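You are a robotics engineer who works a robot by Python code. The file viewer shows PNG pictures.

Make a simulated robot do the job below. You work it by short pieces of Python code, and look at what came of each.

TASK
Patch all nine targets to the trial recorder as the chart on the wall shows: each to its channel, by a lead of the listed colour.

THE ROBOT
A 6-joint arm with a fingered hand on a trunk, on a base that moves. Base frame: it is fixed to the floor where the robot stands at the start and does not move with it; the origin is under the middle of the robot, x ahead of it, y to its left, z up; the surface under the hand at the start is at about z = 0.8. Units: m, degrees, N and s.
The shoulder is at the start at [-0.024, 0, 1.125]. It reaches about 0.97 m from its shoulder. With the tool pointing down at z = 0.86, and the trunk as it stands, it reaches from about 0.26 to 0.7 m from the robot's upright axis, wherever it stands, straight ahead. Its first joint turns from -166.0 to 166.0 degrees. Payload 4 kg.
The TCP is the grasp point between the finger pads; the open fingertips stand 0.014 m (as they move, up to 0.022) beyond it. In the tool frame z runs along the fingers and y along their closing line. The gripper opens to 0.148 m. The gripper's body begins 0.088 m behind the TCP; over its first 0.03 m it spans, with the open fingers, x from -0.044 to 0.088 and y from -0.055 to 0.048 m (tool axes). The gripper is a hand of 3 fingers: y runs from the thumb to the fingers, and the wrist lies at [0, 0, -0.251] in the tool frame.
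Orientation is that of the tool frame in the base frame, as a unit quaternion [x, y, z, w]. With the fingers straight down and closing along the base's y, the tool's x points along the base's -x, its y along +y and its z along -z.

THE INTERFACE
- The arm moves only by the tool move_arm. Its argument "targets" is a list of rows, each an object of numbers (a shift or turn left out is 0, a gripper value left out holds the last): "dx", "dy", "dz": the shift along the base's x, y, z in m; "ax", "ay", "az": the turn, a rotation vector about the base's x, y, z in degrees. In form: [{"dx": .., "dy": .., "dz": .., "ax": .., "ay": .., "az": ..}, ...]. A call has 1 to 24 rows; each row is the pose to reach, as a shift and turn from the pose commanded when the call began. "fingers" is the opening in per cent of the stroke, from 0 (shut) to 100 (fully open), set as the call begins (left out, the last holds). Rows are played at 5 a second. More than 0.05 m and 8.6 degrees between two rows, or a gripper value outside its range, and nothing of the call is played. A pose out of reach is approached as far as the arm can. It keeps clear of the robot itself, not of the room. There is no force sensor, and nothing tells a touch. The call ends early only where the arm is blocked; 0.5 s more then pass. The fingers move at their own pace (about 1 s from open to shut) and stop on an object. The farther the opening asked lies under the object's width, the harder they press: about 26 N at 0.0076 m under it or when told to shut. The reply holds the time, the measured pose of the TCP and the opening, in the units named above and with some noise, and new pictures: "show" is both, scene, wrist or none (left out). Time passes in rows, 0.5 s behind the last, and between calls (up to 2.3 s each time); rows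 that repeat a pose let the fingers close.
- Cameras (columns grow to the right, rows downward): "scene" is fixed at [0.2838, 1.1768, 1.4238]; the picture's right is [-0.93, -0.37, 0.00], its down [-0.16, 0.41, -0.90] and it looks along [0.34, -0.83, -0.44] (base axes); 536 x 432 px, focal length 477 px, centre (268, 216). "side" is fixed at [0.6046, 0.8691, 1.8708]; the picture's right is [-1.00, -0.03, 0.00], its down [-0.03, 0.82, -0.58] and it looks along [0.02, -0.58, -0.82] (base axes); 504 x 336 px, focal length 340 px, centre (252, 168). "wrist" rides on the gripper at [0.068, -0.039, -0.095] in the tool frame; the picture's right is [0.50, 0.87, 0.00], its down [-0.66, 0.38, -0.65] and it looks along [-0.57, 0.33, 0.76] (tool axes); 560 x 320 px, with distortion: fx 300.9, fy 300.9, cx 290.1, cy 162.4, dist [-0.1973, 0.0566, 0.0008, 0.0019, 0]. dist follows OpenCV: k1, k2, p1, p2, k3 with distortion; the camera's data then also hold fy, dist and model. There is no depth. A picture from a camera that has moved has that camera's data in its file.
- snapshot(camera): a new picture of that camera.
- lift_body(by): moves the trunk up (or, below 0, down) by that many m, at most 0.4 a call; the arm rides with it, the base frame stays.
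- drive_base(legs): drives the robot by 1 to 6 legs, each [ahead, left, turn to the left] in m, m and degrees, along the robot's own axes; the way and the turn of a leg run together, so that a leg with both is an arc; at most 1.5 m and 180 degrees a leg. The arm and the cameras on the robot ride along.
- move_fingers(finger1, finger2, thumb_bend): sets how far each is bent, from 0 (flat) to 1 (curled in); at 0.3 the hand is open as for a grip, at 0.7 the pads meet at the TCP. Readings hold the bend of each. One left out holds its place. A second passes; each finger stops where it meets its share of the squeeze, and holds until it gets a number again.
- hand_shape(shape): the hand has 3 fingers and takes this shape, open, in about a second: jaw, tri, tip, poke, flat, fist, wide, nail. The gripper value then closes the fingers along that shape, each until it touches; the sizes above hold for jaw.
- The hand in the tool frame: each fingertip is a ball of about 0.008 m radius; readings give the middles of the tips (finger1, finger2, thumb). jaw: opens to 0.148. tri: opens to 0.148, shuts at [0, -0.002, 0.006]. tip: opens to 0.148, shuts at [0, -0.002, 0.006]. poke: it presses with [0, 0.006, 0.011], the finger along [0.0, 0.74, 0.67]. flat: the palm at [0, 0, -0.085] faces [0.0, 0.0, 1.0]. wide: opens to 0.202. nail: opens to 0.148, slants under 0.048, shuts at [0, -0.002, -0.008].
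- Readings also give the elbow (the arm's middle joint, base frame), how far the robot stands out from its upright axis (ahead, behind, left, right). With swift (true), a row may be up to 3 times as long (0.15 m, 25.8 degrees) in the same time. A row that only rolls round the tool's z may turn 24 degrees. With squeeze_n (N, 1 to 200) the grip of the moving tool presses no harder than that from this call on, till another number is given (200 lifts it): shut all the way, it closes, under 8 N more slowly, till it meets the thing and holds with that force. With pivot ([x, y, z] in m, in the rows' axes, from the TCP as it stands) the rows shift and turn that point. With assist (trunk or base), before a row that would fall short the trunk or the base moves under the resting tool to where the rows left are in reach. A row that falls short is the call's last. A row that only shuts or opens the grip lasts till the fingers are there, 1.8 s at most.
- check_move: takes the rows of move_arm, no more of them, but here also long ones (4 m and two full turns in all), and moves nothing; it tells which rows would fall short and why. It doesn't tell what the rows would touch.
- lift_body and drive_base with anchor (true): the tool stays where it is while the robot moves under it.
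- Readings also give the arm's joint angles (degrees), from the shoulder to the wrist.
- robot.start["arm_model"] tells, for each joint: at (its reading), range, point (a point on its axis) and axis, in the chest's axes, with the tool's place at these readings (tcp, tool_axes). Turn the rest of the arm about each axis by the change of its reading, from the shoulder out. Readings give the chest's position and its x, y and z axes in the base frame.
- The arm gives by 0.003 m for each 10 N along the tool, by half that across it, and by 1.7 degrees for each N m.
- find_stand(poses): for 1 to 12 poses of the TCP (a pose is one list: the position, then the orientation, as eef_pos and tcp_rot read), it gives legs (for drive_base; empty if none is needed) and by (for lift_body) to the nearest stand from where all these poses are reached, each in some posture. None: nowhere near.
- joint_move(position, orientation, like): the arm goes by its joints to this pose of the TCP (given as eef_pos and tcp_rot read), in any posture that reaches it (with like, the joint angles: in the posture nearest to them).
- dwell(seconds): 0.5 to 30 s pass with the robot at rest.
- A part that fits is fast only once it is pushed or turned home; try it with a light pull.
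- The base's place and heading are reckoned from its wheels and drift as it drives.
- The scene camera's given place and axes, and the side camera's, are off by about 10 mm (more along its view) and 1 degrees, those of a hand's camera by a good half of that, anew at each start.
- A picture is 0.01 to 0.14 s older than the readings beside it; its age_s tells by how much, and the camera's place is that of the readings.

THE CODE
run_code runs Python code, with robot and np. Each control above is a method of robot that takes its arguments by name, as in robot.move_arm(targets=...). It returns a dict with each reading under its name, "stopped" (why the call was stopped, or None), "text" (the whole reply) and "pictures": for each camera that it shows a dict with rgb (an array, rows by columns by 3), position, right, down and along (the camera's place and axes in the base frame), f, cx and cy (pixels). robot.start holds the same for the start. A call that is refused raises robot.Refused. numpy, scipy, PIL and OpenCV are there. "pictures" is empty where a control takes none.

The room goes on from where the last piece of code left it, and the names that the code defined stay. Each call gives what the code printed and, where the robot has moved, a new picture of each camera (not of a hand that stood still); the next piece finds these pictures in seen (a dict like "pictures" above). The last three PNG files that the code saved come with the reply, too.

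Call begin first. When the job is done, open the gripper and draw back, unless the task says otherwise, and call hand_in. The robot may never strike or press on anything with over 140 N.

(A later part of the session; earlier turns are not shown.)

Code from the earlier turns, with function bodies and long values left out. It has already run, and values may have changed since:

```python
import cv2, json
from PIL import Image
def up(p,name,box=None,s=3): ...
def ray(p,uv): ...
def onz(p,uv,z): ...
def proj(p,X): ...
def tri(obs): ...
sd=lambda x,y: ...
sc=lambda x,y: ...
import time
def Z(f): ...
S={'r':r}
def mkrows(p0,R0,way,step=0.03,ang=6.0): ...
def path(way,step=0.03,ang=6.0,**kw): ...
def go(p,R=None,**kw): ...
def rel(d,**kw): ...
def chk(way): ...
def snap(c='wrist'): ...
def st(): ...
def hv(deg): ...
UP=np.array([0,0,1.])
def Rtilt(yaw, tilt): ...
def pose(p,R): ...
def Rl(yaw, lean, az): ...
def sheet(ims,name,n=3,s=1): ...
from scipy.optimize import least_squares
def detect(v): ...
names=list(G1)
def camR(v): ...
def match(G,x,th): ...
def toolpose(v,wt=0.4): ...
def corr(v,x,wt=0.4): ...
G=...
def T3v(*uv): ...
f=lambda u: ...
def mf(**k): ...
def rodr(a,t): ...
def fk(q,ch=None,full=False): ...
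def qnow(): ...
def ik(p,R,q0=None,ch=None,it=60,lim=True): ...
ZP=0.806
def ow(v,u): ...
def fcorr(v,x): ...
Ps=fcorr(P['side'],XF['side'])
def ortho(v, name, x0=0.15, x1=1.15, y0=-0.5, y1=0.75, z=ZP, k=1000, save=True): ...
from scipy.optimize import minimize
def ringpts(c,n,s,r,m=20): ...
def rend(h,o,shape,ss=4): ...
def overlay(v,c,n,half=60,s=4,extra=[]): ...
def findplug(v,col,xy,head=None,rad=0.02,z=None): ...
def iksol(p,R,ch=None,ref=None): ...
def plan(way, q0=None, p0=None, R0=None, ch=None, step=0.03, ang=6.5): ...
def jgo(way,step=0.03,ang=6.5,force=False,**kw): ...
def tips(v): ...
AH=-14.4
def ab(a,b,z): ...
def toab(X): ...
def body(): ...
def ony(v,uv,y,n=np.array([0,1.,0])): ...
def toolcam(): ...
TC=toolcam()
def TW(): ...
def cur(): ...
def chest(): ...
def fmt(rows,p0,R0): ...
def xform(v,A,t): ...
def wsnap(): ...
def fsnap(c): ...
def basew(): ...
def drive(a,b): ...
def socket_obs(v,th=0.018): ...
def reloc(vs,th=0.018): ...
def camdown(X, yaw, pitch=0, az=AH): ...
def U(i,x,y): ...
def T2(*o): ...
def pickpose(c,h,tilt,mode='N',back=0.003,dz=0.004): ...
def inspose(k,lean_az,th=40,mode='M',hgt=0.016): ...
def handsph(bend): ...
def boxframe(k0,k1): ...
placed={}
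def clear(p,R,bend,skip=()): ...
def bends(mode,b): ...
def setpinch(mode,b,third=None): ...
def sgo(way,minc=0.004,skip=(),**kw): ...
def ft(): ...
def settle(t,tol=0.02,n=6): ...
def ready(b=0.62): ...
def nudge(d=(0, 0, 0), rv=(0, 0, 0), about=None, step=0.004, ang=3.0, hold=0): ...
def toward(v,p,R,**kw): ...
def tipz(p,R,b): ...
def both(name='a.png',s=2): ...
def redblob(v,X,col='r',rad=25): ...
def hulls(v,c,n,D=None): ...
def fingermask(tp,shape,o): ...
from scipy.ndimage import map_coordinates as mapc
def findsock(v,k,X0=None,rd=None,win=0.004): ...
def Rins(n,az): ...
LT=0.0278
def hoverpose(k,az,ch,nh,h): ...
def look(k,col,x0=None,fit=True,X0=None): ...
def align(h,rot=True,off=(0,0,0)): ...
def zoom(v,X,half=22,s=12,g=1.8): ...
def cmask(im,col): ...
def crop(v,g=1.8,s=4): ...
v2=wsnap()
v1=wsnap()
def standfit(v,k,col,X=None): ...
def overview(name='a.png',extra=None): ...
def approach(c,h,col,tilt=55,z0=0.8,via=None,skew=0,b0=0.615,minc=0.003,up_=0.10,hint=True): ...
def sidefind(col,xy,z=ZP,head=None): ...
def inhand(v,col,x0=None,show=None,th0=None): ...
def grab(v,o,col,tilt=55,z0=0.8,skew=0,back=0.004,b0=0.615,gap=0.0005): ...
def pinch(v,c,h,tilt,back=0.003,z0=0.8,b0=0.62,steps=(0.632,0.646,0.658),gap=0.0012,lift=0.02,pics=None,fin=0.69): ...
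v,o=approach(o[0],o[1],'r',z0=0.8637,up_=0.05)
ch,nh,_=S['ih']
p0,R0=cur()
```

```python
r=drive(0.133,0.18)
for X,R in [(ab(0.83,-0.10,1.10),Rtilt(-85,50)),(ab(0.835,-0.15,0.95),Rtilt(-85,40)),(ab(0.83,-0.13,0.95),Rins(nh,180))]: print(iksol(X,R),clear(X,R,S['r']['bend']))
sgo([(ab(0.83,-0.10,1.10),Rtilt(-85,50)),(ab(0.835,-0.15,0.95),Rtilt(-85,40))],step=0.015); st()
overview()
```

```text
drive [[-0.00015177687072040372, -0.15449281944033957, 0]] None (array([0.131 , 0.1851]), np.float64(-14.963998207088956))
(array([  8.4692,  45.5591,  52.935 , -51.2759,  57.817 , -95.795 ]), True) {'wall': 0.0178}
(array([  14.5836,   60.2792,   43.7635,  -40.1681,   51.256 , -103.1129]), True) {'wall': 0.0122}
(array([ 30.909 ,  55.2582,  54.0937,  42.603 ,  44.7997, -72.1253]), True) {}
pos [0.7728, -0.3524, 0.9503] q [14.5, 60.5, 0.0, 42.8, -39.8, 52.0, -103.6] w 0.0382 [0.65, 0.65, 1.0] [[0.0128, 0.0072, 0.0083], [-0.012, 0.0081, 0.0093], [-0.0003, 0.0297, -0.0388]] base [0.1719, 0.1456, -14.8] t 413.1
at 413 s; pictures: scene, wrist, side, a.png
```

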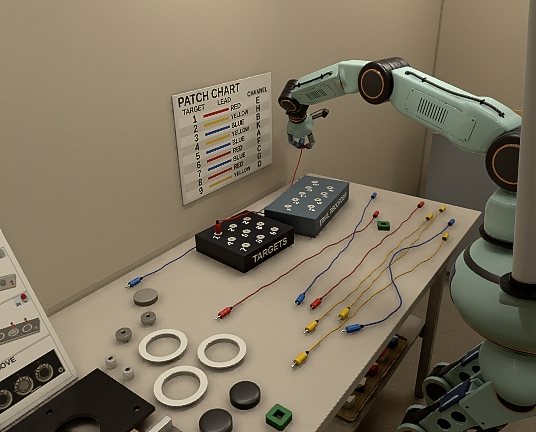

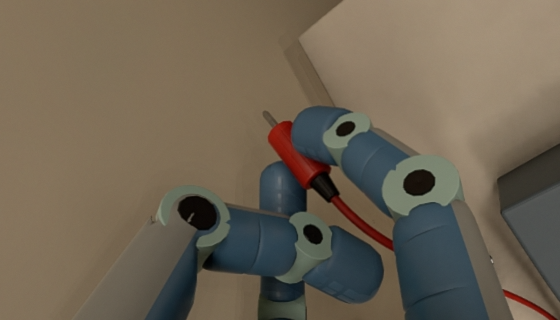

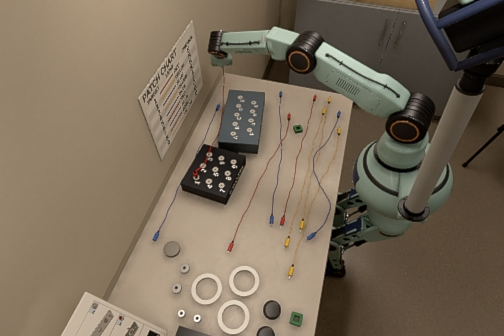

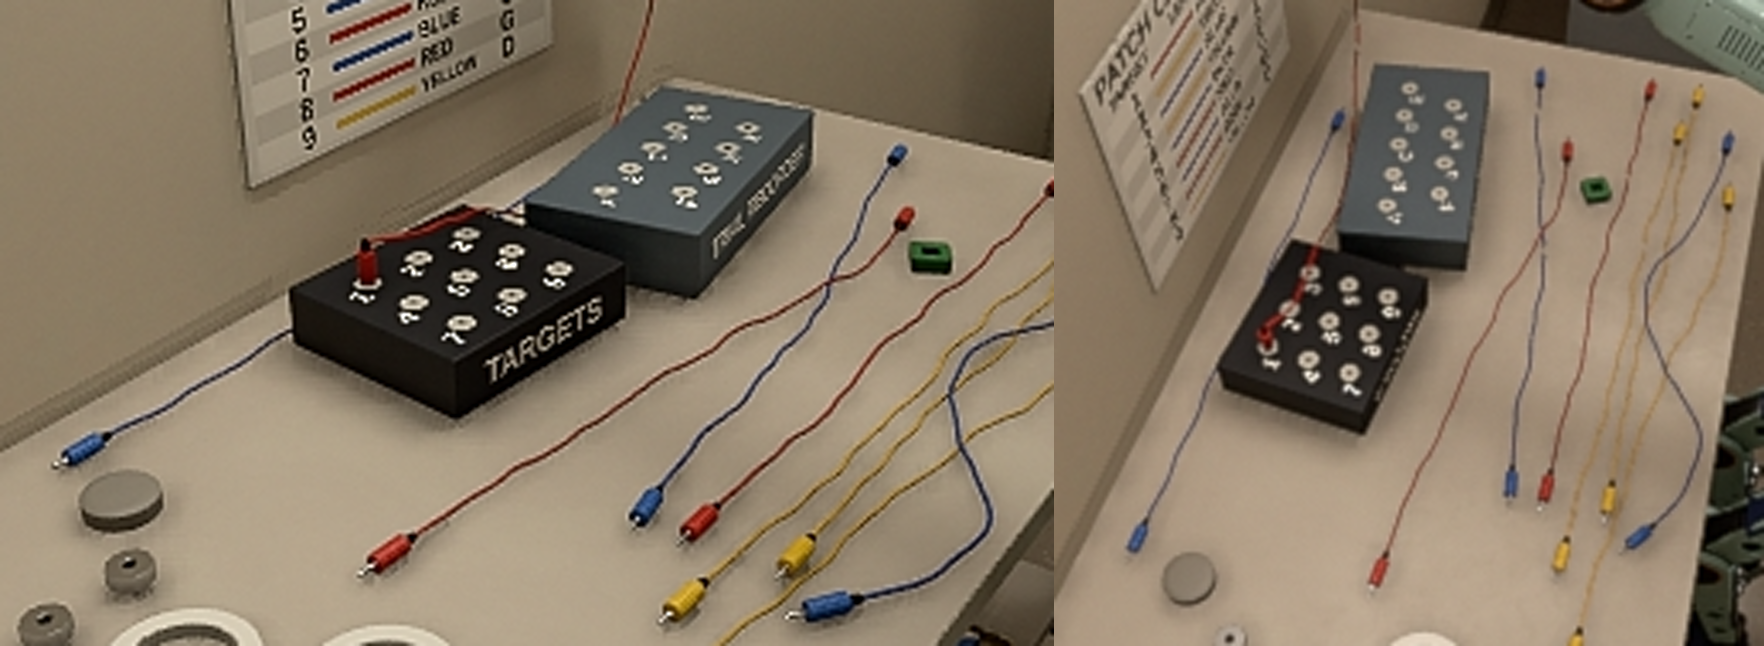

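```python
def pinbias(v,X,c,n):
    # pixel shift of the real pin against the model, measured on the pale disc
    p,R=v['tool']; h=hulls(v,p+R@c,R@n); u=proj(v,X)[0].astype(int); o=u-30; cr=v['rgb'][o[1]:o[1]+60,o[0]:o[0]+60].astype(np.float32)
    f=lambda r:rend(cv2.convexHull(proj(v,ringpts(X,UP,0,r,32)).astype(np.float32))[:,0],o,(60,60))
    area=(f(0.0097)>0.99)&(f(0.0031)<0.01)&(cv2.dilate(rend(h[0],o,(60,60)),np.ones((5,5)))<0.01)
    pm=cv2.dilate(rend(h[2],o,(60,60)),np.ones((7,7)))>0.01
    yy,xx=np.mgrid[:60,:60]/30.-1; A=np.stack([xx*0+1,xx,yy,xx*xx,xx*yy,yy*yy],-1); g=cr[...,0]; bgm=area&~pm
    if bgm.sum()<120 or (area&pm).sum()<25: return None
    for it in range(2):
        w_=np.linalg.lstsq(A[bgm],g[bgm],rcond=None)[0]; bg=A@w_; bgm&=np.abs(g/bg-1)<0.15
    d=np.abs(1-g/bg); core=area&(rend(h[2],o,(60,60))>0.9); lev=max(0.2,np.percentile(d[core],60) if core.sum()>3 else 0.3)
    m=np.clip(d/lev,0,1)*area; m=np.maximum(m,cv2.morphologyEx(m.astype(np.float32),cv2.MORPH_CLOSE,np.ones((3,3)))*area)
    best=min(((float((rend(h[2]+[dx,dy],o,(60,60))*(1-2*m)*area).sum()),dx,dy) for dx in np.arange(-3,3.1,0.25) for dy in np.arange(-3,3.1,0.25)))
    return np.array(best[1:])
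def look(k,col,fit=True,cal=False,tag=''):
    v=wsnap(); p,R=v['tool']
    if fit: S['ih']=inhand(v,col,S['ih'][2])
    c,n,x=S['ih']; X=findsock(v,k,S.get('X0'),win=0.004 if S.get('X0') is not None else 0.006); ok=X is not None
    if ok: S['X0']=X.copy()
    else: X=(G[k] if S.get('X0') is None else S['X0']).copy()
    if cal and ok:
        b=pinbias(v,X,c,n)
        if b is not None: S['pb']=b
    tip=p+R@(c+n*LT); u=proj(v,tip)[0]+S['pb']; o,d=ray(v,u); tip=o+d*(np.linalg.norm(tip-o)+S['dd']); nw=R@n
    e=np.array([d[0],d[1],0]); e/=np.linalg.norm(e); E=tip-X
    print('%s far %.1f side %.1f h %.1f | tilt'%(tag,E@e*1000,E@np.cross(UP,e)*1000,E[2]*1000),np.degrees(nw[:2]).round(1),'ih',(c*1000).round(1),(x[3:]*2).round(1),'sock',((X-G[k])*1000).round(1)[:2],S['last'][1] if ok else 0,'pb',S['pb'])
    S['L']=dict(v=v,X=X,tip=tip,n=nw,c=p+R@c,o=o,d=d,ok=ok,h=E[2],lat=np.linalg.norm(E[:2]))
    return v
def zoom(v,X,tip=None,half=22,s=8):
    u=proj(v,X)[0]; ui=np.round(u).astype(int); im=v['rgb'][ui[1]-half+6:ui[1]+half+6,ui[0]-half+4:ui[0]+half+4].astype(float)
    im=cv2.resize(np.clip(im*230/np.percentile(im[...,0],97),0,255).astype(np.uint8),None,fx=s,fy=s,interpolation=cv2.INTER_CUBIC); o=ui-half+[4,6]
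    f=lambda Y:np.round((proj(v,Y)-o+0.5)*s-0.5).astype(np.int32)
    cv2.drawMarker(im,tuple(f(X)[0].tolist()),(255,0,255),0,8,1)
    if tip is not None: cv2.drawMarker(im,tuple(f(tip)[0].tolist()),(0,255,255),1,8,1)
    cv2.polylines(im,[f(ringpts(X,UP,0,0.0106,40))],True,(0,255,0),1)
    return im
def zl(): L=S['L']; return zoom(L['v'],L['X'],L['tip'])
def hover(k,col,az,via=None,h=0.02,**kw):
    S['X0']=None; S['pb']=np.array([0.6,1.0]); S['dd']=0.0
    p,R=hoverpose(k,az,*S['ih'][:2],h); print('insert clearance',clear(*hoverpose(k,az,*S['ih'][:2],-0.009),S['r']['bend']))
    sgo((via or [])+[(p+UP*0.05,R),(p,R)],step=0.02,**kw); st()
    v=look(k,col); Image.fromarray(overlay(v,S['L']['c'],S['L']['n'],half=100,s=3,extra=[S['L']['X']])).save('b.png')
hover('E','r',180,via=[(ab(0.80,-0.08,0.97),Rins(nh,-170))])
overview()
```

```text
insert clearance {'rbox': 0.0174}
pos [0.6776, -0.2154, 0.9167] q [29.0, 36.8, 0.0, 98.8, 72.7, 28.7, -107.8] w 0.0382 [0.65, 0.66, 1.0] [[0.0128, 0.0072, 0.0083], [-0.012, 0.0081, 0.0093], [-0.0003, 0.0297, -0.0388]] base [0.1719, 0.1456, -14.8] t 419.5
 far 1.1 side -1.9 h 19.2 | tilt [-2.2 -4.7] ih [-0.1  9.3 15.9] [38.3 -3.8] sock [ 1.9 -0.8] 64 pb [0.6 1. ]
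at 420 s; pictures: scene, wrist, side, b.png, a.png
```

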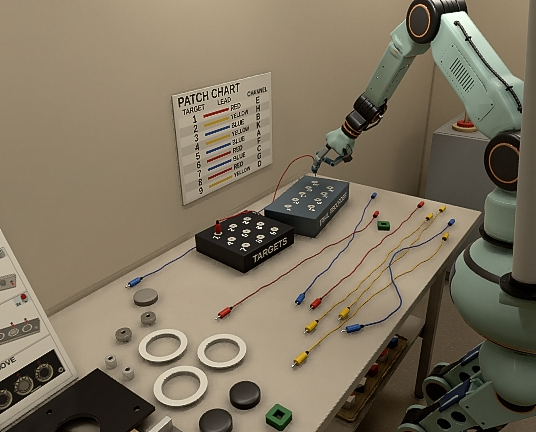

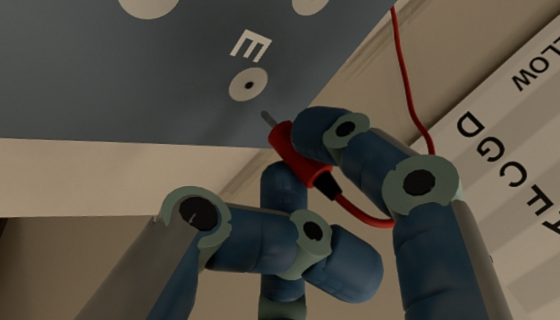

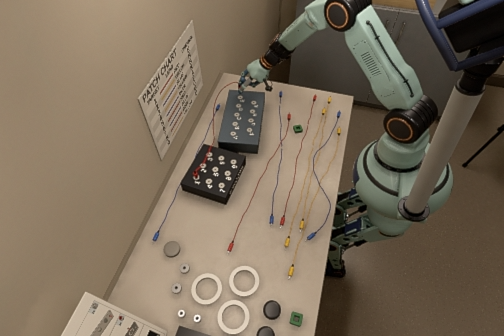

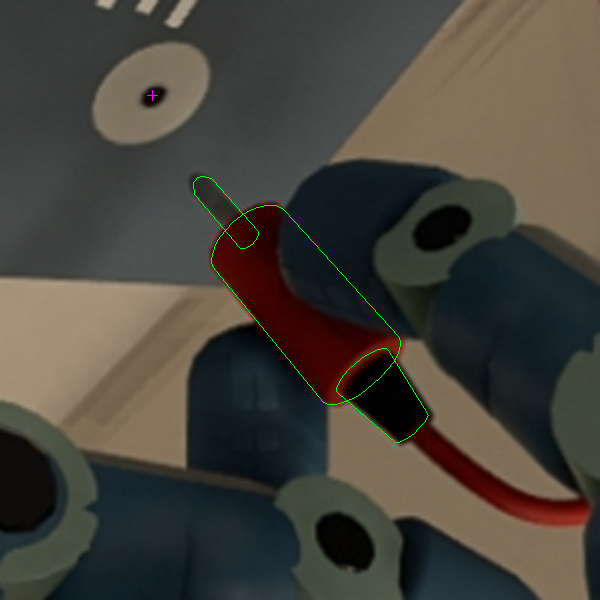

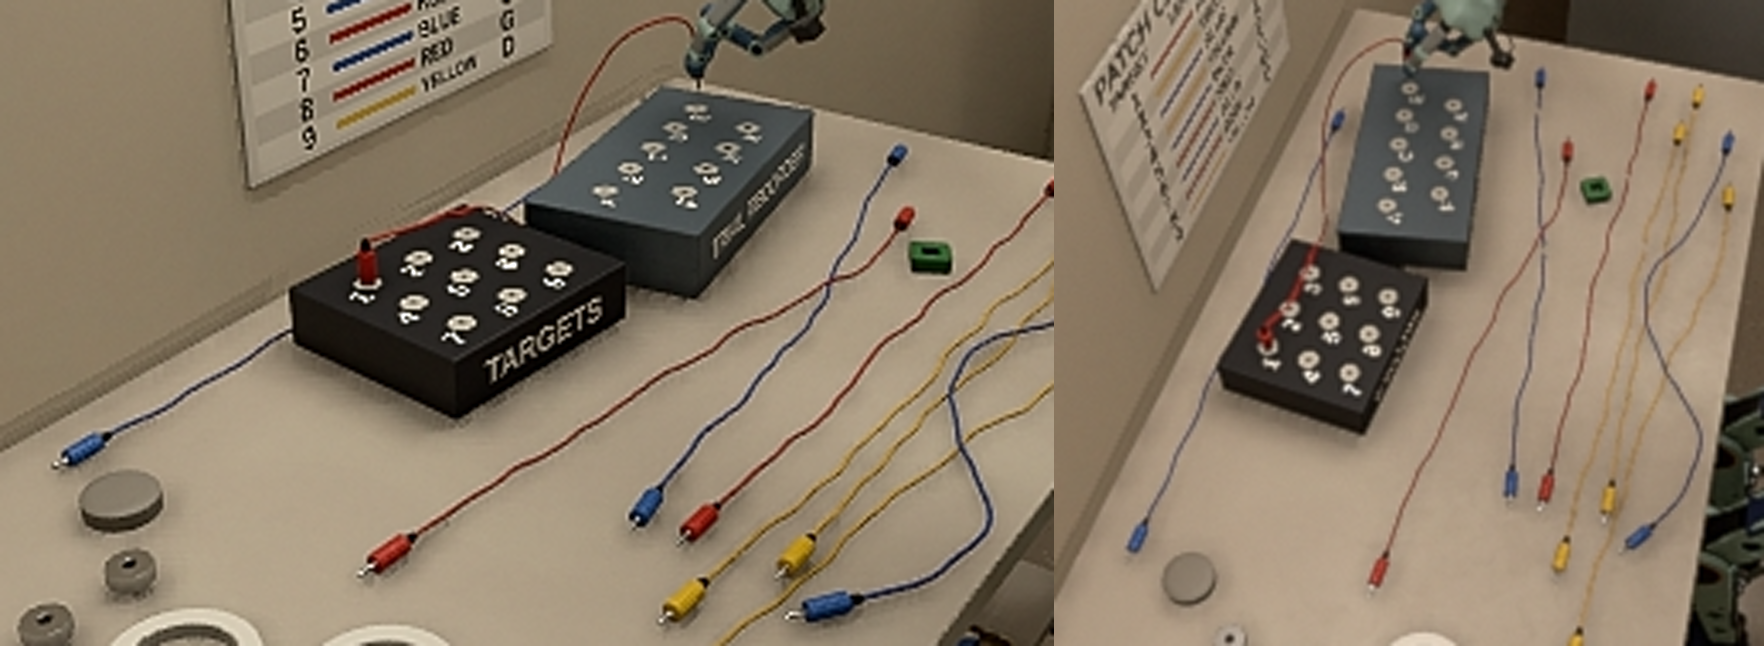

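```python
def inhand(v,col,x0=None,show=None,first=False):
    th0=S.get('th0',35)
    tp=np.array(S['r']['fingertips']); o=np.array([200,60]); cr=v['rgb'][60:235,200:380]
    mc,mk=cmask(cr,col),cmask(cr,'k'); keep=1-fingermask(tp,mc.shape,o).astype(np.float32)
    xm=(tp[0][0]+tp[1][0])/2*0.9+S.get('xb',0.0); d=tp[0]-tp[1]; d/=np.linalg.norm(d)
    def geo(x):
        th,ps=np.radians(x[3]*2),np.radians(x[4]*2)
        return x[:3]/1000,np.array([np.sin(ps),-np.sin(th)*np.cos(ps),np.cos(th)*np.cos(ps)])
    def cost(x):
        c,n=geo(x); h=hulls(TC,c,n); b=rend(h[0],o,mc.shape); t=rend(h[1],o,mc.shape)
        s=((tp[0]+tp[1])/2-c)@n; xp=(c+n*s)[0]
        pr=20*((xp-xm)/0.001)**2+8*(np.degrees(n@d)/3)**2
        pr+=8*((x[3]*2-th0)/1.5)**2 if first else 8*((x[4]*2-S['ps0'])/1.5)**2
        return float((keep*(b*(1-t)*(1-2*mc)+0.6*t*(1-2*mk))).sum())+pr
    if x0 is None:
        x0=min([np.array([xm*1000,y,z,th0/2,ps/2]) for y in (2,5,8,11) for z in (4,7,10,13) for ps in (-6,0,6)],key=cost)
    for k in (1.5,0.7,0.3):
        s=minimize(cost,x0,method='Nelder-Mead',options=dict(initial_simplex=np.vstack([x0,x0+np.eye(5)*k]),xatol=0.03,fatol=0.2,maxfev=300)); x0=s.x
    c,n=geo(x0)
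    if first: S['ps0']=x0[4]*2
    if show:
        q=dict(TC); q['rgb']=v['rgb']; Image.fromarray(overlay(q,c,n,half=85,s=4)).save(show)
    return c,n,x0
def grab(v,o,col,tilt=55,z0=0.8,skew=0,back=0.004,b0=0.615,gap=0.0012):
    pics=[]; v=pinch(v,o[0],o[1]+skew,tilt,back=back,z0=z0,b0=b0,pics=pics,gap=gap); S['th0']=90-tilt
    S['ih']=inhand(v,col,show='b.png',first=True); c,n,x=S['ih']; tp=np.array(S['r']['fingertips']); m=(tp[0]+tp[1])/2-c
    off=np.linalg.norm(m-n*(m@n)); sep=np.linalg.norm(tp[0]-tp[1])
    print('in hand',c,(x[3:]*2).round(1),'tips along',round(m@n,4),'off axis',round(off,4),'sep',round(sep,4))
    sheet([x['rgb'][40:260,200:420] for x in pics],'a.png',3,1.6)
    return off<0.008 and 0.021<sep<0.029 and abs(m@n)<0.011
S['ps0']=0.8
def enter(k,col,tries=3):
    ims=[]; look(k,col); align(0.009); look(k,col); align(0.004); look(k,col,cal=True,tag='cal'); ims.append(zl())
    done=False
    for t in range(tries):
        for j in range(3):
            align(0.002,False); look(k,col,tag='pre')
            if S['L']['lat']<0.0005: break
        ims.append(zl()); hs=[S['L']['h']]
        for i in range(9):
            L=S['L']; corr_=(L['X']-L['tip'])*[1,1,0]*(0.6 if L['h']>0.001 else 0)
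            nudge(corr_-UP*0.0015,step=0.002); look(k,col,tag='down'); hs.append(S['L']['h'])
            if hs[-1]<-0.0052: done=True; break
            if len(hs)>2 and hs[-3]-hs[-1]<0.0011: break
        ims.append(zl())
        if done: break
        L=S['L']
        if L['h']<-0.0038: done=True; break
        dd=(L['X'][2]-L['tip'][2])/L['d'][2]; S['dd']+=dd; print('contact; depth correction',round(S['dd'],4))
        nudge(UP*0.006,step=0.002); look(k,col,tag='up')
    sheet(ims,'a.png',4); print('entered' if done else 'NOT entered'); return done
t=time.time(); enter('E','r'); print(time.time()-t)
```

```text
far -3.1 side -2.5 h 19.5 | tilt [-11.    0.1] ih [-0.5  9.6 16.4] [47.1  1.1] sock [ 1.9 -0.9] 67 pb [0.6 1. ]
 far 0.3 side 0.0 h 8.3 | tilt [-0.9  0.1] ih [-0.4  9.5 16.3] [47.9  1.3] sock [ 0.7 -0.3] 30 pb [0.6 1. ]
cal far -2.2 side -0.8 h 5.2 | tilt [ 0.2 -0.1] ih [-0.4  9.5 16.3] [47.8  1.3] sock [ 2.4 -1.5] 18 pb [-1.25  3.  ]
pre far 1.2 side -0.3 h 1.1 | tilt [ 0.2 -0.1] ih [-0.4  9.5 16.3] [47.8  1.3] sock [ 1.2 -1.5] 16 pb [-1.25  3.  ]
pre far -0.4 side 0.1 h 3.0 | tilt [ 0.3 -0.1] ih [-0.4  9.5 16.3] [47.8  1.3] sock [ 2.4 -2.1] 14 pb [-1.25  3.  ]
socket poorly seen 12
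down far -0.6 side 0.2 h 0.9 | tilt [-0.5 -0.1] ih [-0.4  9.6 16.4] [48.6  1.3] sock [ 2.4 -2.1] 0 pb [-1.25  3.  ]
down far -1.0 side 0.1 h 1.0 | tilt [ 0.1 -0.3] ih [-0.1 10.  15.8] [48.   1.1] sock [ 2.1 -2. ] 18 pb [-1.25  3.  ]
socket poorly seen 11
down far -1.7 side 0.7 h 0.8 | tilt [-1.4 -0.6] ih [ 0.1 10.8 15.4] [49.6  0.8] sock [ 2.1 -2. ] 0 pb [-1.25  3.  ]
contact; depth correction 0.0019
up far 1.4 side 0.2 h 3.9 | tilt [-0.5 -0.3] ih [ 0.1 10.1 16.2] [48.6  1.1] sock [ 1.2 -1.3] 15 pb [-1.25  3.  ]
pre far 1.0 side -0.1 h 1.2 | tilt [-0.2 -0.4] ih [ 0.2 10.1 16. ] [48.3  1. ] sock [ 1.  -0.8] 21 pb [-1.25  3.  ]
pre far -1.5 side -0.2 h 2.7 | tilt [-0.2 -0.4] ih [ 0.2 10.1 16. ] [48.2  1. ] sock [ 2.1 -1.4] 20 pb [-1.25  3.  ]
socket poorly seen 11
pre far 0.5 side 1.1 h 2.8 | tilt [-0.2 -0.4] ih [ 0.2 10.1 16. ] [48.2  1. ] sock [ 2.1 -1.4] 0 pb [-1.25  3.  ]
socket poorly seen 13
down far 0.4 side 1.2 h 0.5 | tilt [-0.2 -0.4] ih [ 0.2 10.1 16. ] [48.2  1. ] sock [ 2.1 -1.4] 0 pb [-1.25  3.  ]
socket poorly seen 12
down far -0.3 side -1.7 h -1.3 | tilt [-2.8 -0.6] ih [ 0.2 10.  15.9] [50.9  0.8] sock [ 2.1 -1.4] 0 pb [-1.25  3.  ]
socket poorly seen 13
down far -0.7 side -2.3 h -2.0 | tilt [-3.7 -0.4] ih [ 0.5 10.  15.7] [51.7  1.1] sock [ 2.1 -1.4] 0 pb [-1.25  3.  ]
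socket poorly seen 10
down far -1.4 side -1.9 h -2.4 | tilt [-4.1 -0.3] ih [ 0.4 10.1 15.7] [52.1  1.1] sock [ 2.1 -1.4] 0 pb [-1.25  3.  ]
contact; depth correction -0.0035
up far -5.3 side -0.9 h 4.0 | tilt [-4.3 -0.3] ih [ 0.2 10.1 16.2] [52.3  1.1] sock [ 1.7 -1.2] 21 pb [-1.25  3.  ]
socket poorly seen 13
pre far -1.4 side -0.8 h 3.0 | tilt [-5.5 -1. ] ih [ 0.5  9.7 15.8] [53.5  0.4] sock [ 1.7 -1.2] 0 pb [-1.25  3.  ]
socket poorly seen 13
pre far -0.0 side -0.7 h 2.2 | tilt [-7.4 -1.1] ih [ 0.2 10.2 15.9] [55.5  0.4] sock [ 1.7 -1.2] 0 pb [-1.25  3.  ]
socket poorly seen 11
pre far -0.1 side -0.8 h 3.6 | tilt [-8.8 -1.5] ih [ 0.2 10.2 15.8] [56.9 -0. ] sock [ 1.7 -1.2] 0 pb [-1.25  3.  ]
down far -1.3 side -0.3 h 3.0 | tilt [-10.6  -1.9] ih [ 0.2 10.6 16.1] [58.8 -0.4] sock [ 2.6 -2. ] 14 pb [-1.25  3.  ]
down far -1.8 side 0.1 h 3.3 | tilt [-13.7  -3.3] ih [ 0.5 12.3 16.1] [62.1 -1.7] sock [ 2.9 -2.8] 15 pb [-1.25  3.  ]
contact; depth correction 0.0043
up far 7.7 side 3.8 h 8.3 | tilt [-24.3  -1.7] ih [ 1.7 20.5 21.6] [73.1  0. ] sock [ 3.2 -1.6] 24 pb [-1.25  3.  ]
NOT entered
62.99662113189697
at 435 s; pictures: scene, wrist, side, a.png
```

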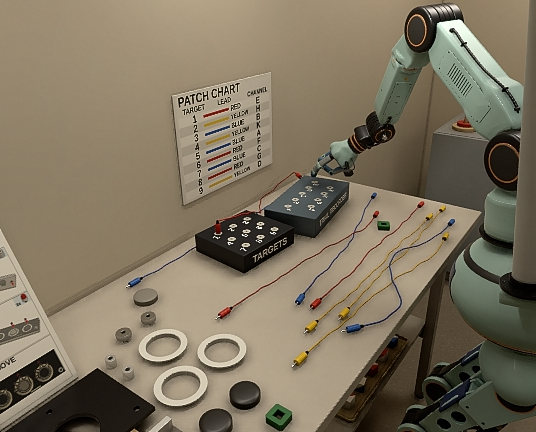

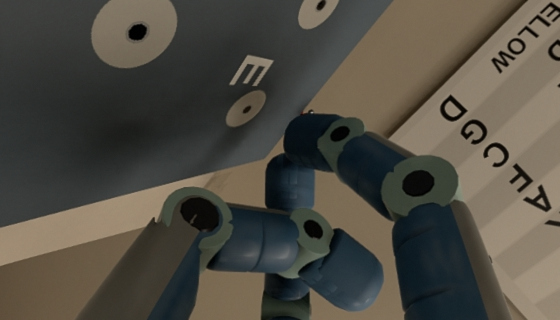

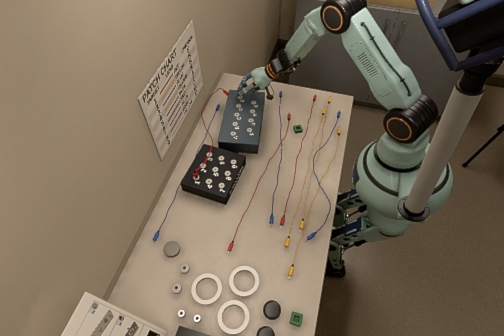

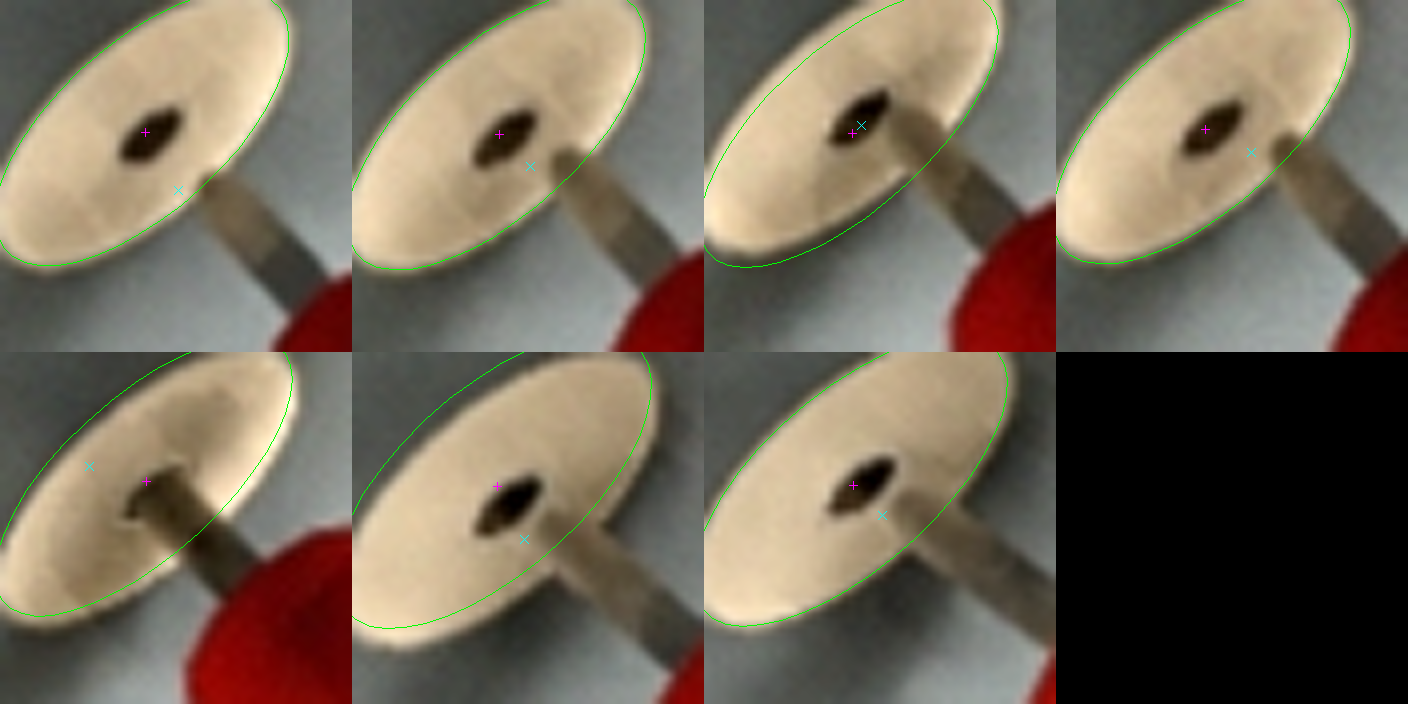

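```python
bad=S['L']['v']
mf(finger1=0.5,finger2=0.5); nudge([0,0,0.07],step=0.02)
sgo([(ab(0.76,0.08,1.0),Rl(175,12,AH))],step=0.03)
v=wsnap(); up(v,'b.png',s=2); overview()
```

```text
at 443 s; pictures: scene, wrist, side, b.png, a.png
```

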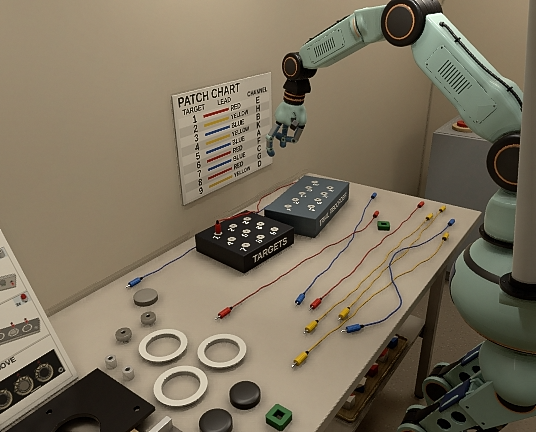

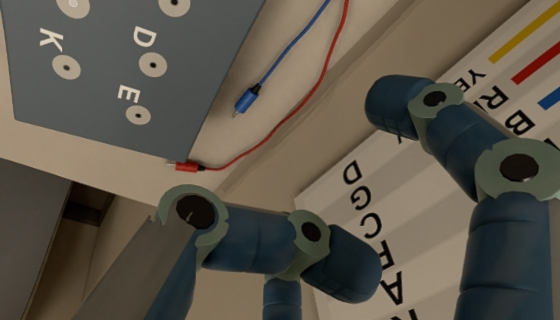

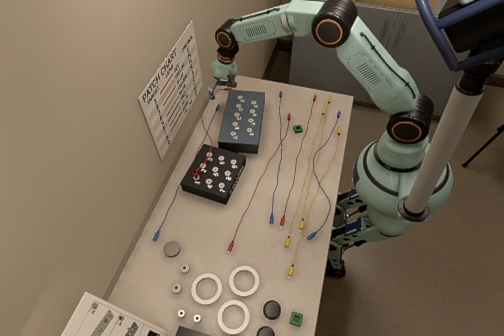

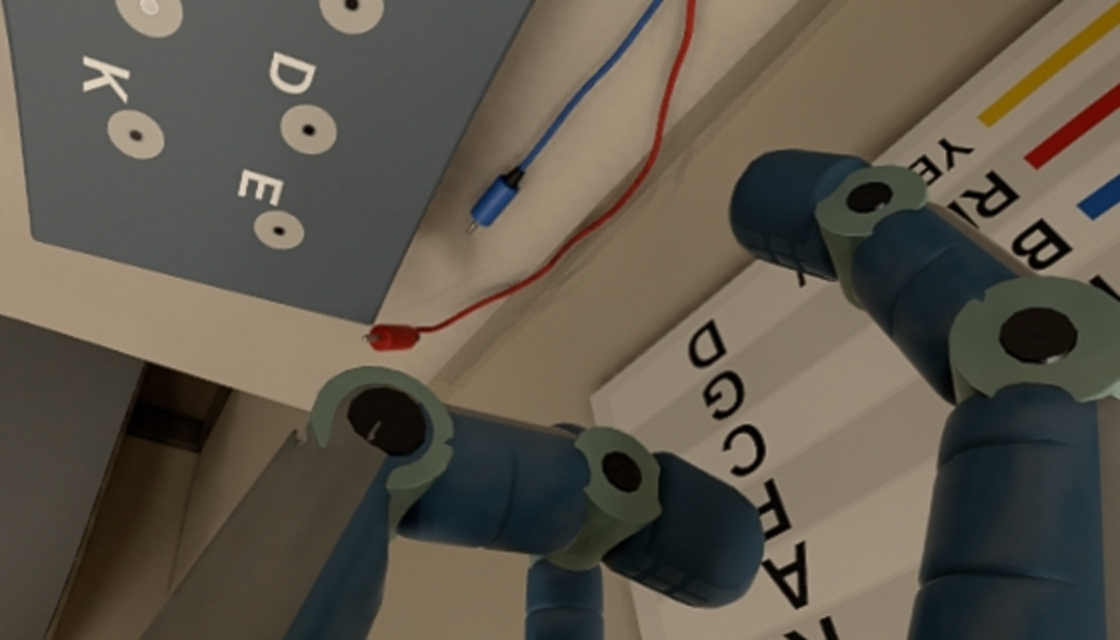

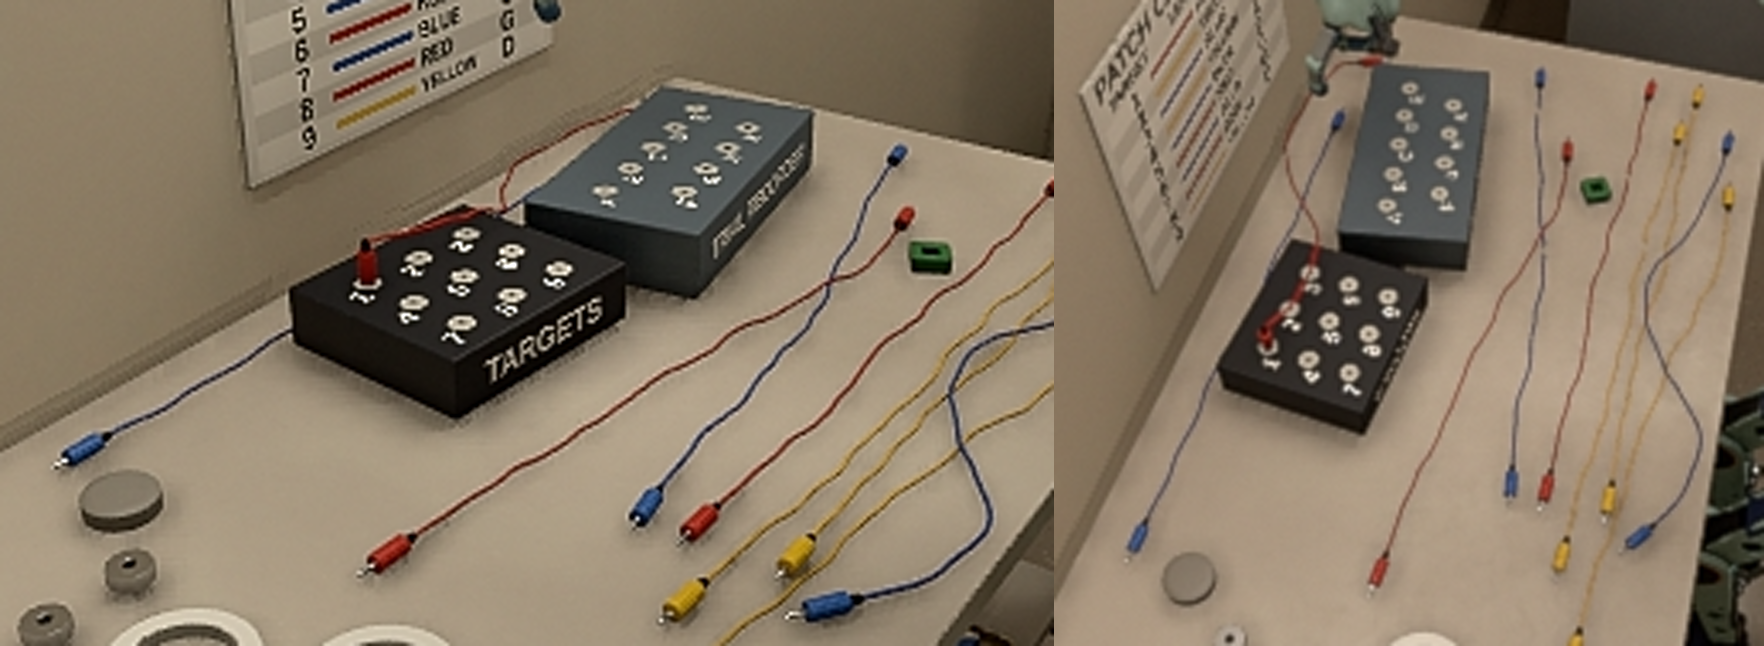

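```python
X,e=tri([(v,(196,168.5)),(Ps,(130+(1373-1054)/3.23-0.4,70+61/3.23-0.4))]); print(X,toab(X),e)
o=findplug(v,'r',X); print(o, None if o is None else toab(o[0]))
def findsock(v,k,X0=None,win=0.004):
    X=np.array(G[k] if X0 is None else X0,float); im=v['rgb'].astype(np.float32); RD=S['rd']
    for it in range(3):
        pts=[];pix=[]
        for a in np.linspace(0,2*np.pi,72,endpoint=False):
            e=np.array([np.cos(a),np.sin(a),0]); u3=proj(v,np.array([X+e*RD,X+e*(RD+0.001),X+e*RD+np.cross(UP,e)*0.001]))
            t=u3[2]-u3[0]; nn=np.array([t[1],-t[0]])/np.linalg.norm(t); sc_=(u3[1]-u3[0])@nn
            if sc_<0: nn,sc_=-nn,-sc_
            Wd=win*1000*sc_+2.5; ss=np.arange(-Wd,Wd,0.25); u=u3[0]+np.outer(ss,nn)
            if u.min()<1 or u[:,0].max()>558 or u[:,1].max()>318: continue
            c=np.stack([mapc(im[...,j],[u[:,1],u[:,0]],order=1) for j in range(3)],1)+1; g=c[:,0]
            A,B=c[:-16],c[16:]; d=(A[:,0]-B[:,0])/A[:,0]; wa,wb=A[:,0]/A[:,2],B[:,0]/B[:,2]
            good=(wa>1.12)&(wa<1.9)&(A[:,0]/A[:,1]<1.35)&(A[:,0]>30)&(B[:,0]/B[:,1]<1.4)
            good&=((d>0.4)&(wb>0.85)&(wb<1.7)) if k.isdigit() else ((d>0.18)&(wb<wa-0.1)&(wb>0.68)&(wb<1.2))
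            if not good.any(): continue
            gr=np.where(good,g[6:-10]-g[10:-6],-9); i=gr.argmax(); mid=(A[i,0]+B[i,0])/2; j=i+np.argmax(g[i:i+17]<mid)
            if j<=0 or g[j-1]==g[j]: continue
            pix.append(u[j-1]+nn*0.25*(g[j-1]-mid)/(g[j-1]-g[j])); pts.append(sc_)
        if len(pts)<20: print('socket poorly seen',len(pts)); return None
        Y=np.array([onz(v,u,X[2])[:2] for u in pix]); sc_=np.array(pts)*1000
        s=least_squares(lambda x:np.r_[(np.linalg.norm(Y-x[:2],axis=1)-RD)*sc_/0.35-x[2]/0.35,x[2]/0.15],np.r_[X[:2],0],loss='cauchy',x_scale=[0.001,0.001,1])
        X[:2]=s.x[:2]; win=0.001
    S['last']=(s.x[2],int((np.abs(s.fun[:-1])<2).sum()))
    return X
X=findsock(bad,'E'); print(X-G['E'],S['last']); X2=findsock(v2,'1'); print(S['last']); X3=findsock(v1,'1'); print(S['last'])
sheet([zoom(bad,X),zoom(v2,X2),zoom(v1,X3)],'a.png',3)
```

```text
[ 0.7275 -0.1274  0.9914] [0.7364 0.0575 0.9914] [0.0015, 0.0015]
no plug found
None None
[ 0.0032 -0.0016  0.    ] (np.float64(0.2269668135887238), 72)
(np.float64(0.12042883319712465), 55)
(np.float64(0.2670749043277484), 51)
at 443 s; pictures: a.png
```

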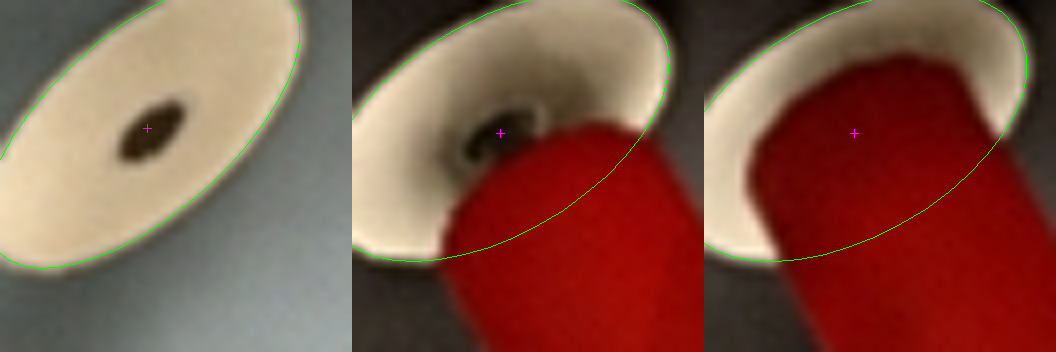

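```python
X=onz(v,(196,168.5),ZP); print(X,toab(X),toab(onz(Ps,(228.4,88.5),ZP)))
sgo([(ab(0.76,-0.10,0.97),Rl(-170,12,AH))],step=0.03)
v=wsnap(); o=findplug(v,'r',X); print(o, None if o is None else toab(o[0])); up(v,'b.png',s=2)
```

```text
[ 0.7646 -0.3363  0.806 ] [ 0.8242 -0.1356  0.806 ] [ 0.8126 -0.1362  0.806 ]
(array([ 0.754 , -0.3341,  0.806 ]), np.float64(-175.67319673578368)) [ 0.8134 -0.1361  0.806 ]
at 445 s; pictures: scene, wrist, side, b.png
```

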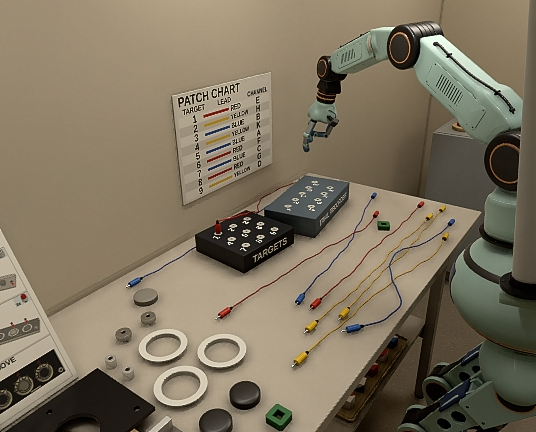

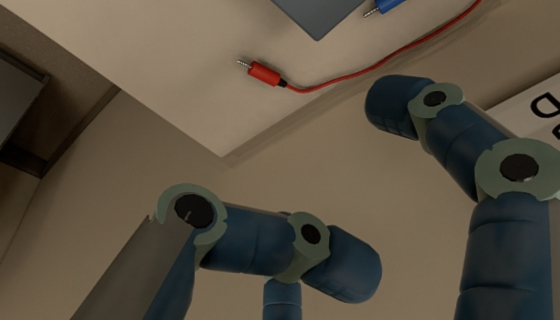

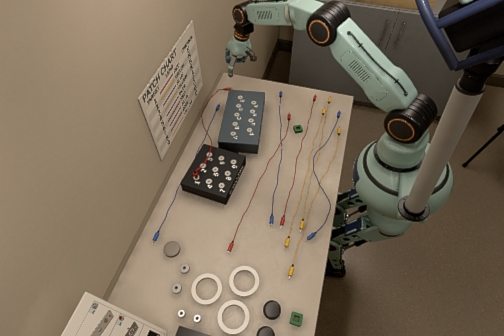

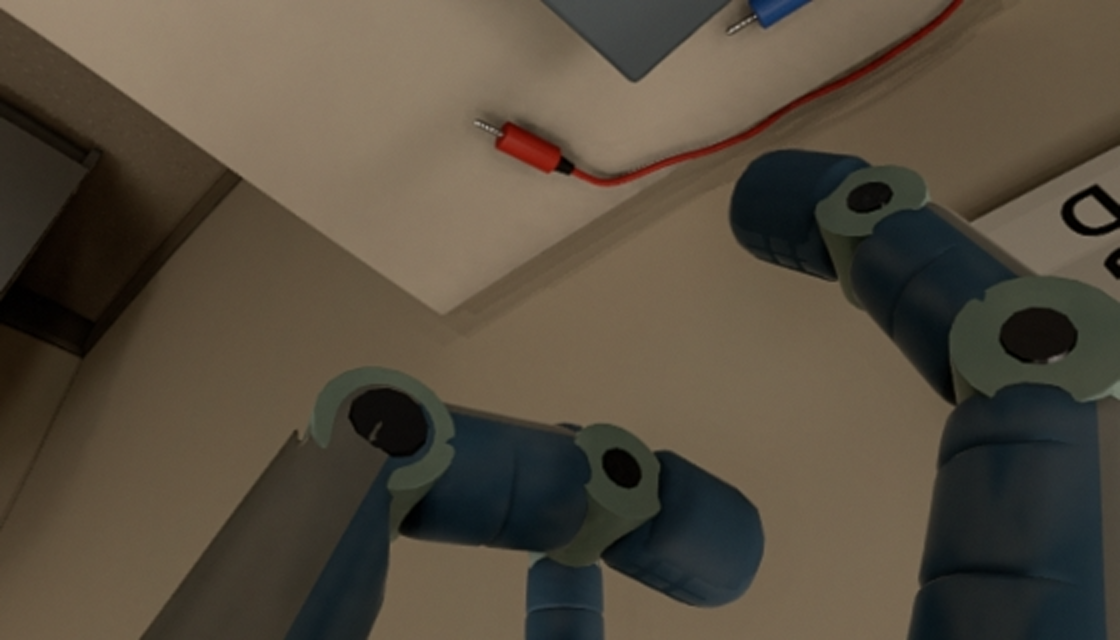

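```python
c,h=o
sgo([(ab(0.68,0.05,1.0),Rl(-170,12,AH))],step=0.03)
r=drive(0.133,0.04)
for t in [0,-10,-20]:
  for sk in [-15,0,15]:
    p,R=pickpose(c,h+sk,t); print(t,sk,iksol(p,R),clear(p,R,[0.62,0.62,1]))
```

```text
drive [[0.0035473774142526122, -0.1447245508742767, 0]] None (array([0.1334, 0.0392]), np.float64(-14.863998207088954))
0 -15 (array([ 13.6267,  77.1473,  20.8356,   1.9063,  74.5783, -18.251 ]), True) {'table': 0.0022, 'wall': 0.0088}
0 0 (array([ 13.7053,  77.6378,  19.813 ,   1.912 ,  75.112 , -33.3134]), True) {'table': 0.0022, 'wall': 0.0086}
0 15 (array([ 13.7715,  78.5537,  17.9006,   1.9123,  76.1105, -48.3468]), True) {'table': 0.0022, 'wall': 0.0081, 'rbox': 0.0153}
-10 -15 (array([ 14.754 ,  62.9152,  52.1153,   6.9416,  48.2723, -22.9015]), True) {'table': 0.0029, 'rbox': 0.0207}
-10 0 (array([ 15.7043,  64.2216,  49.3592,   9.9931,  51.1989, -40.392 ]), True) {'table': 0.0029, 'rbox': 0.0211}
-10 15 (array([ 16.4789,  66.3553,  44.822 ,  12.0197,  55.6434, -56.7459]), True) {'table': 0.0029, 'wall': 0.0219, 'rbox': 0.0136}
-20 -15 (array([ 15.9519,  57.1728,  67.3556,  17.5558,  30.312 , -33.5076]), True) {'table': 0.0037, 'rbox': 0.008}
-20 0 (array([ 17.8096,  59.0462,  63.3184,  24.2546,  36.4532, -54.4367]), True) {'table': 0.0037, 'rbox': 0.0104}
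-20 15 (array([ 19.2687,  62.083 ,  56.7201,  26.6722,  44.7533, -70.683 ]), True) {'table': 0.0037, 'rbox': 0.0144}
at 449 s; pictures: scene, wrist, side
```

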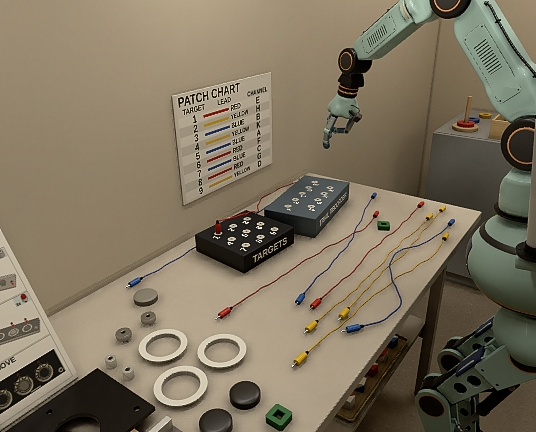

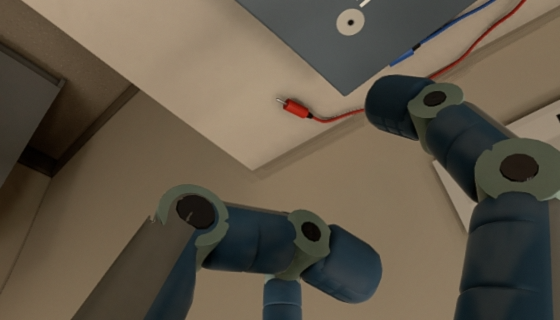

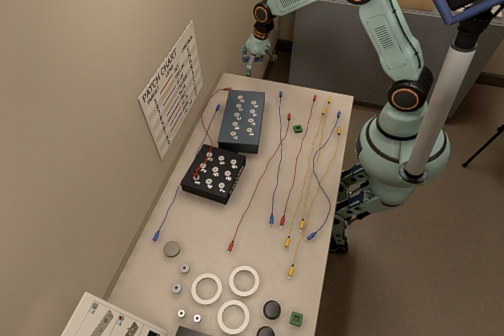

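```python
def reloc1(v,ks=None):
    ds=[]
    for k in (ks or names):
        u=proj(v,G[k])[0]
        if k in placed or not(30<u[0]<530 and 20<u[1]<300) or (G[k]-v['position'])@v['along']<0.05: continue
        import io,contextlib
        with contextlib.redirect_stdout(io.StringIO()): X=findsock(v,k,win=0.006)
        if X is not None and S['last'][1]>40: ds.append(G[k]-X)
    if ds:
        d=np.median(ds,0); S['T'][:2]+=d[:2]; print('reloc',len(ds),(d*1000).round(1))
sgo([(ab(0.70,0.0,0.97),Rl(-170,5,AH))],step=0.03); reloc1(wsnap())
v,o=approach(c,h,'r',tilt=-8,up_=0.12)
up(v,'a.png',s=2)
```

```text
off by [-0.0031 -0.0011  0.0011] 0.2
reloc 3 [0.5 0.6 0. ]
pos [0.7507, -0.3343, 0.8246] q [15.3, 65.9, 0.0, 43.7, 7.6, 57.0, -37.7] w 0.0369 [0.61, 0.61, 0.99] [[0.0213, 0.0122, 0.0066], [-0.0229, 0.0126, 0.0048], [-0.0004, 0.0276, -0.0388]] base [0.1384, 0.0036, -14.7] t 454.2
plug (array([ 0.7543, -0.332 ,  0.806 ]), np.float64(-174.91625541798234)) {'table': 0.0027, 'rbox': 0.0208}
at 454 s; pictures: scene, wrist, side, b.png, a.png
```

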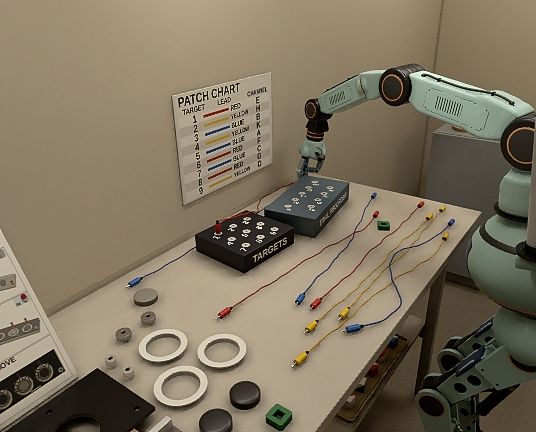

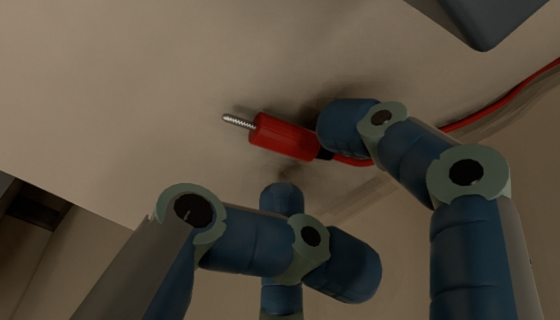

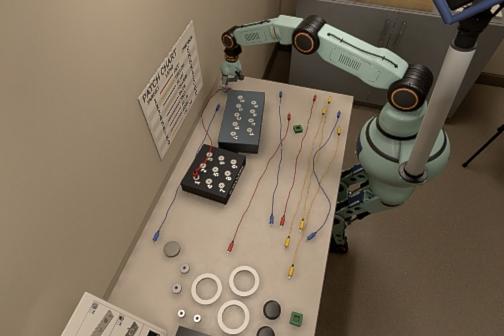

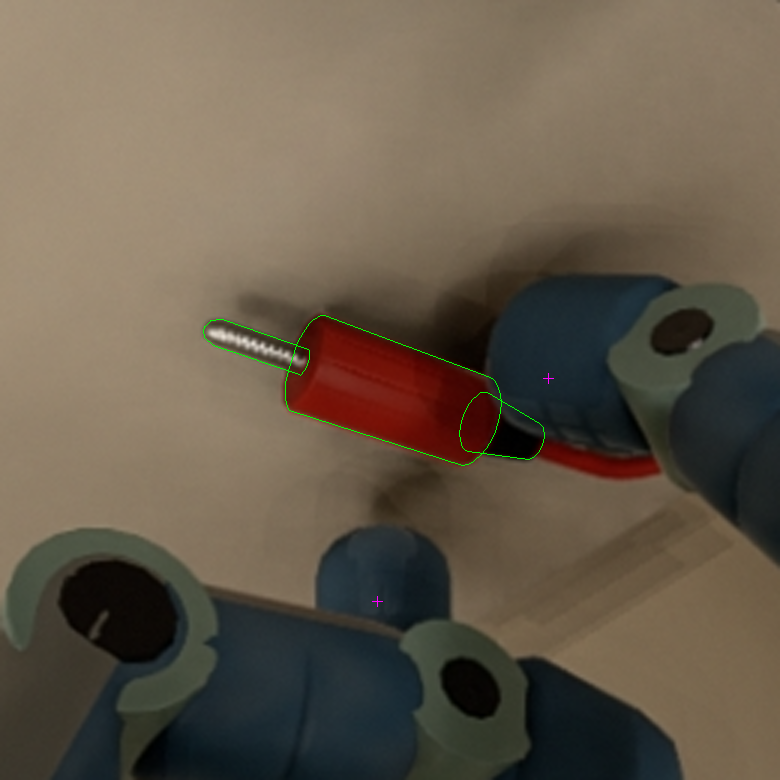

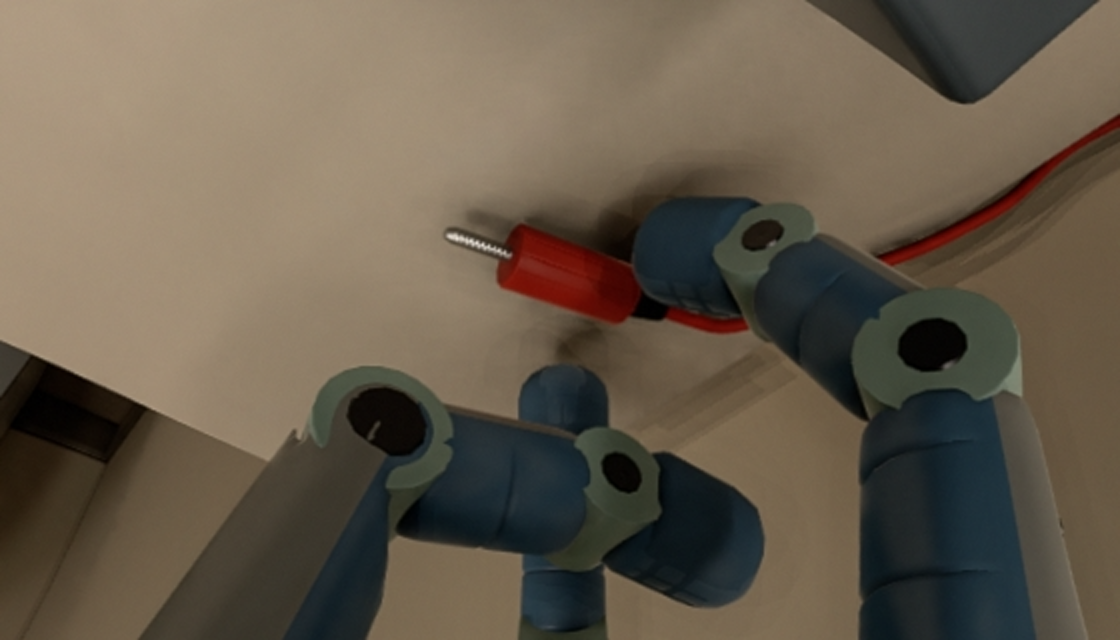

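```python
S['r']=robot.move_arm(targets=Z(1),squeeze_n=16)
print(grab(v,o,'r',tilt=-8,back=0.002,gap=0.0005))
```

```text
[[ 21.3  12.2   6.6 -21.4  12.1   5.9]
 [ 20.1  10.7   5.3 -17.1  10.1   6.1]
 [ 16.1   9.    7.  -18.6   9.8   4.5]
 [ 16.4   9.6   5.6 -14.8   9.    5.5]
 [ 11.9   5.7   8.  -13.    6.2   7.6]
 [ 11.2   6.2   7.7 -12.7   4.    8.1]]
in hand [-0.0013  0.0006  0.0135] [98.8  2.1] tips along -0.0036 off axis 0.0063 sep 0.024
True
at 463 s; pictures: scene, wrist, side, b.png, a.png
```

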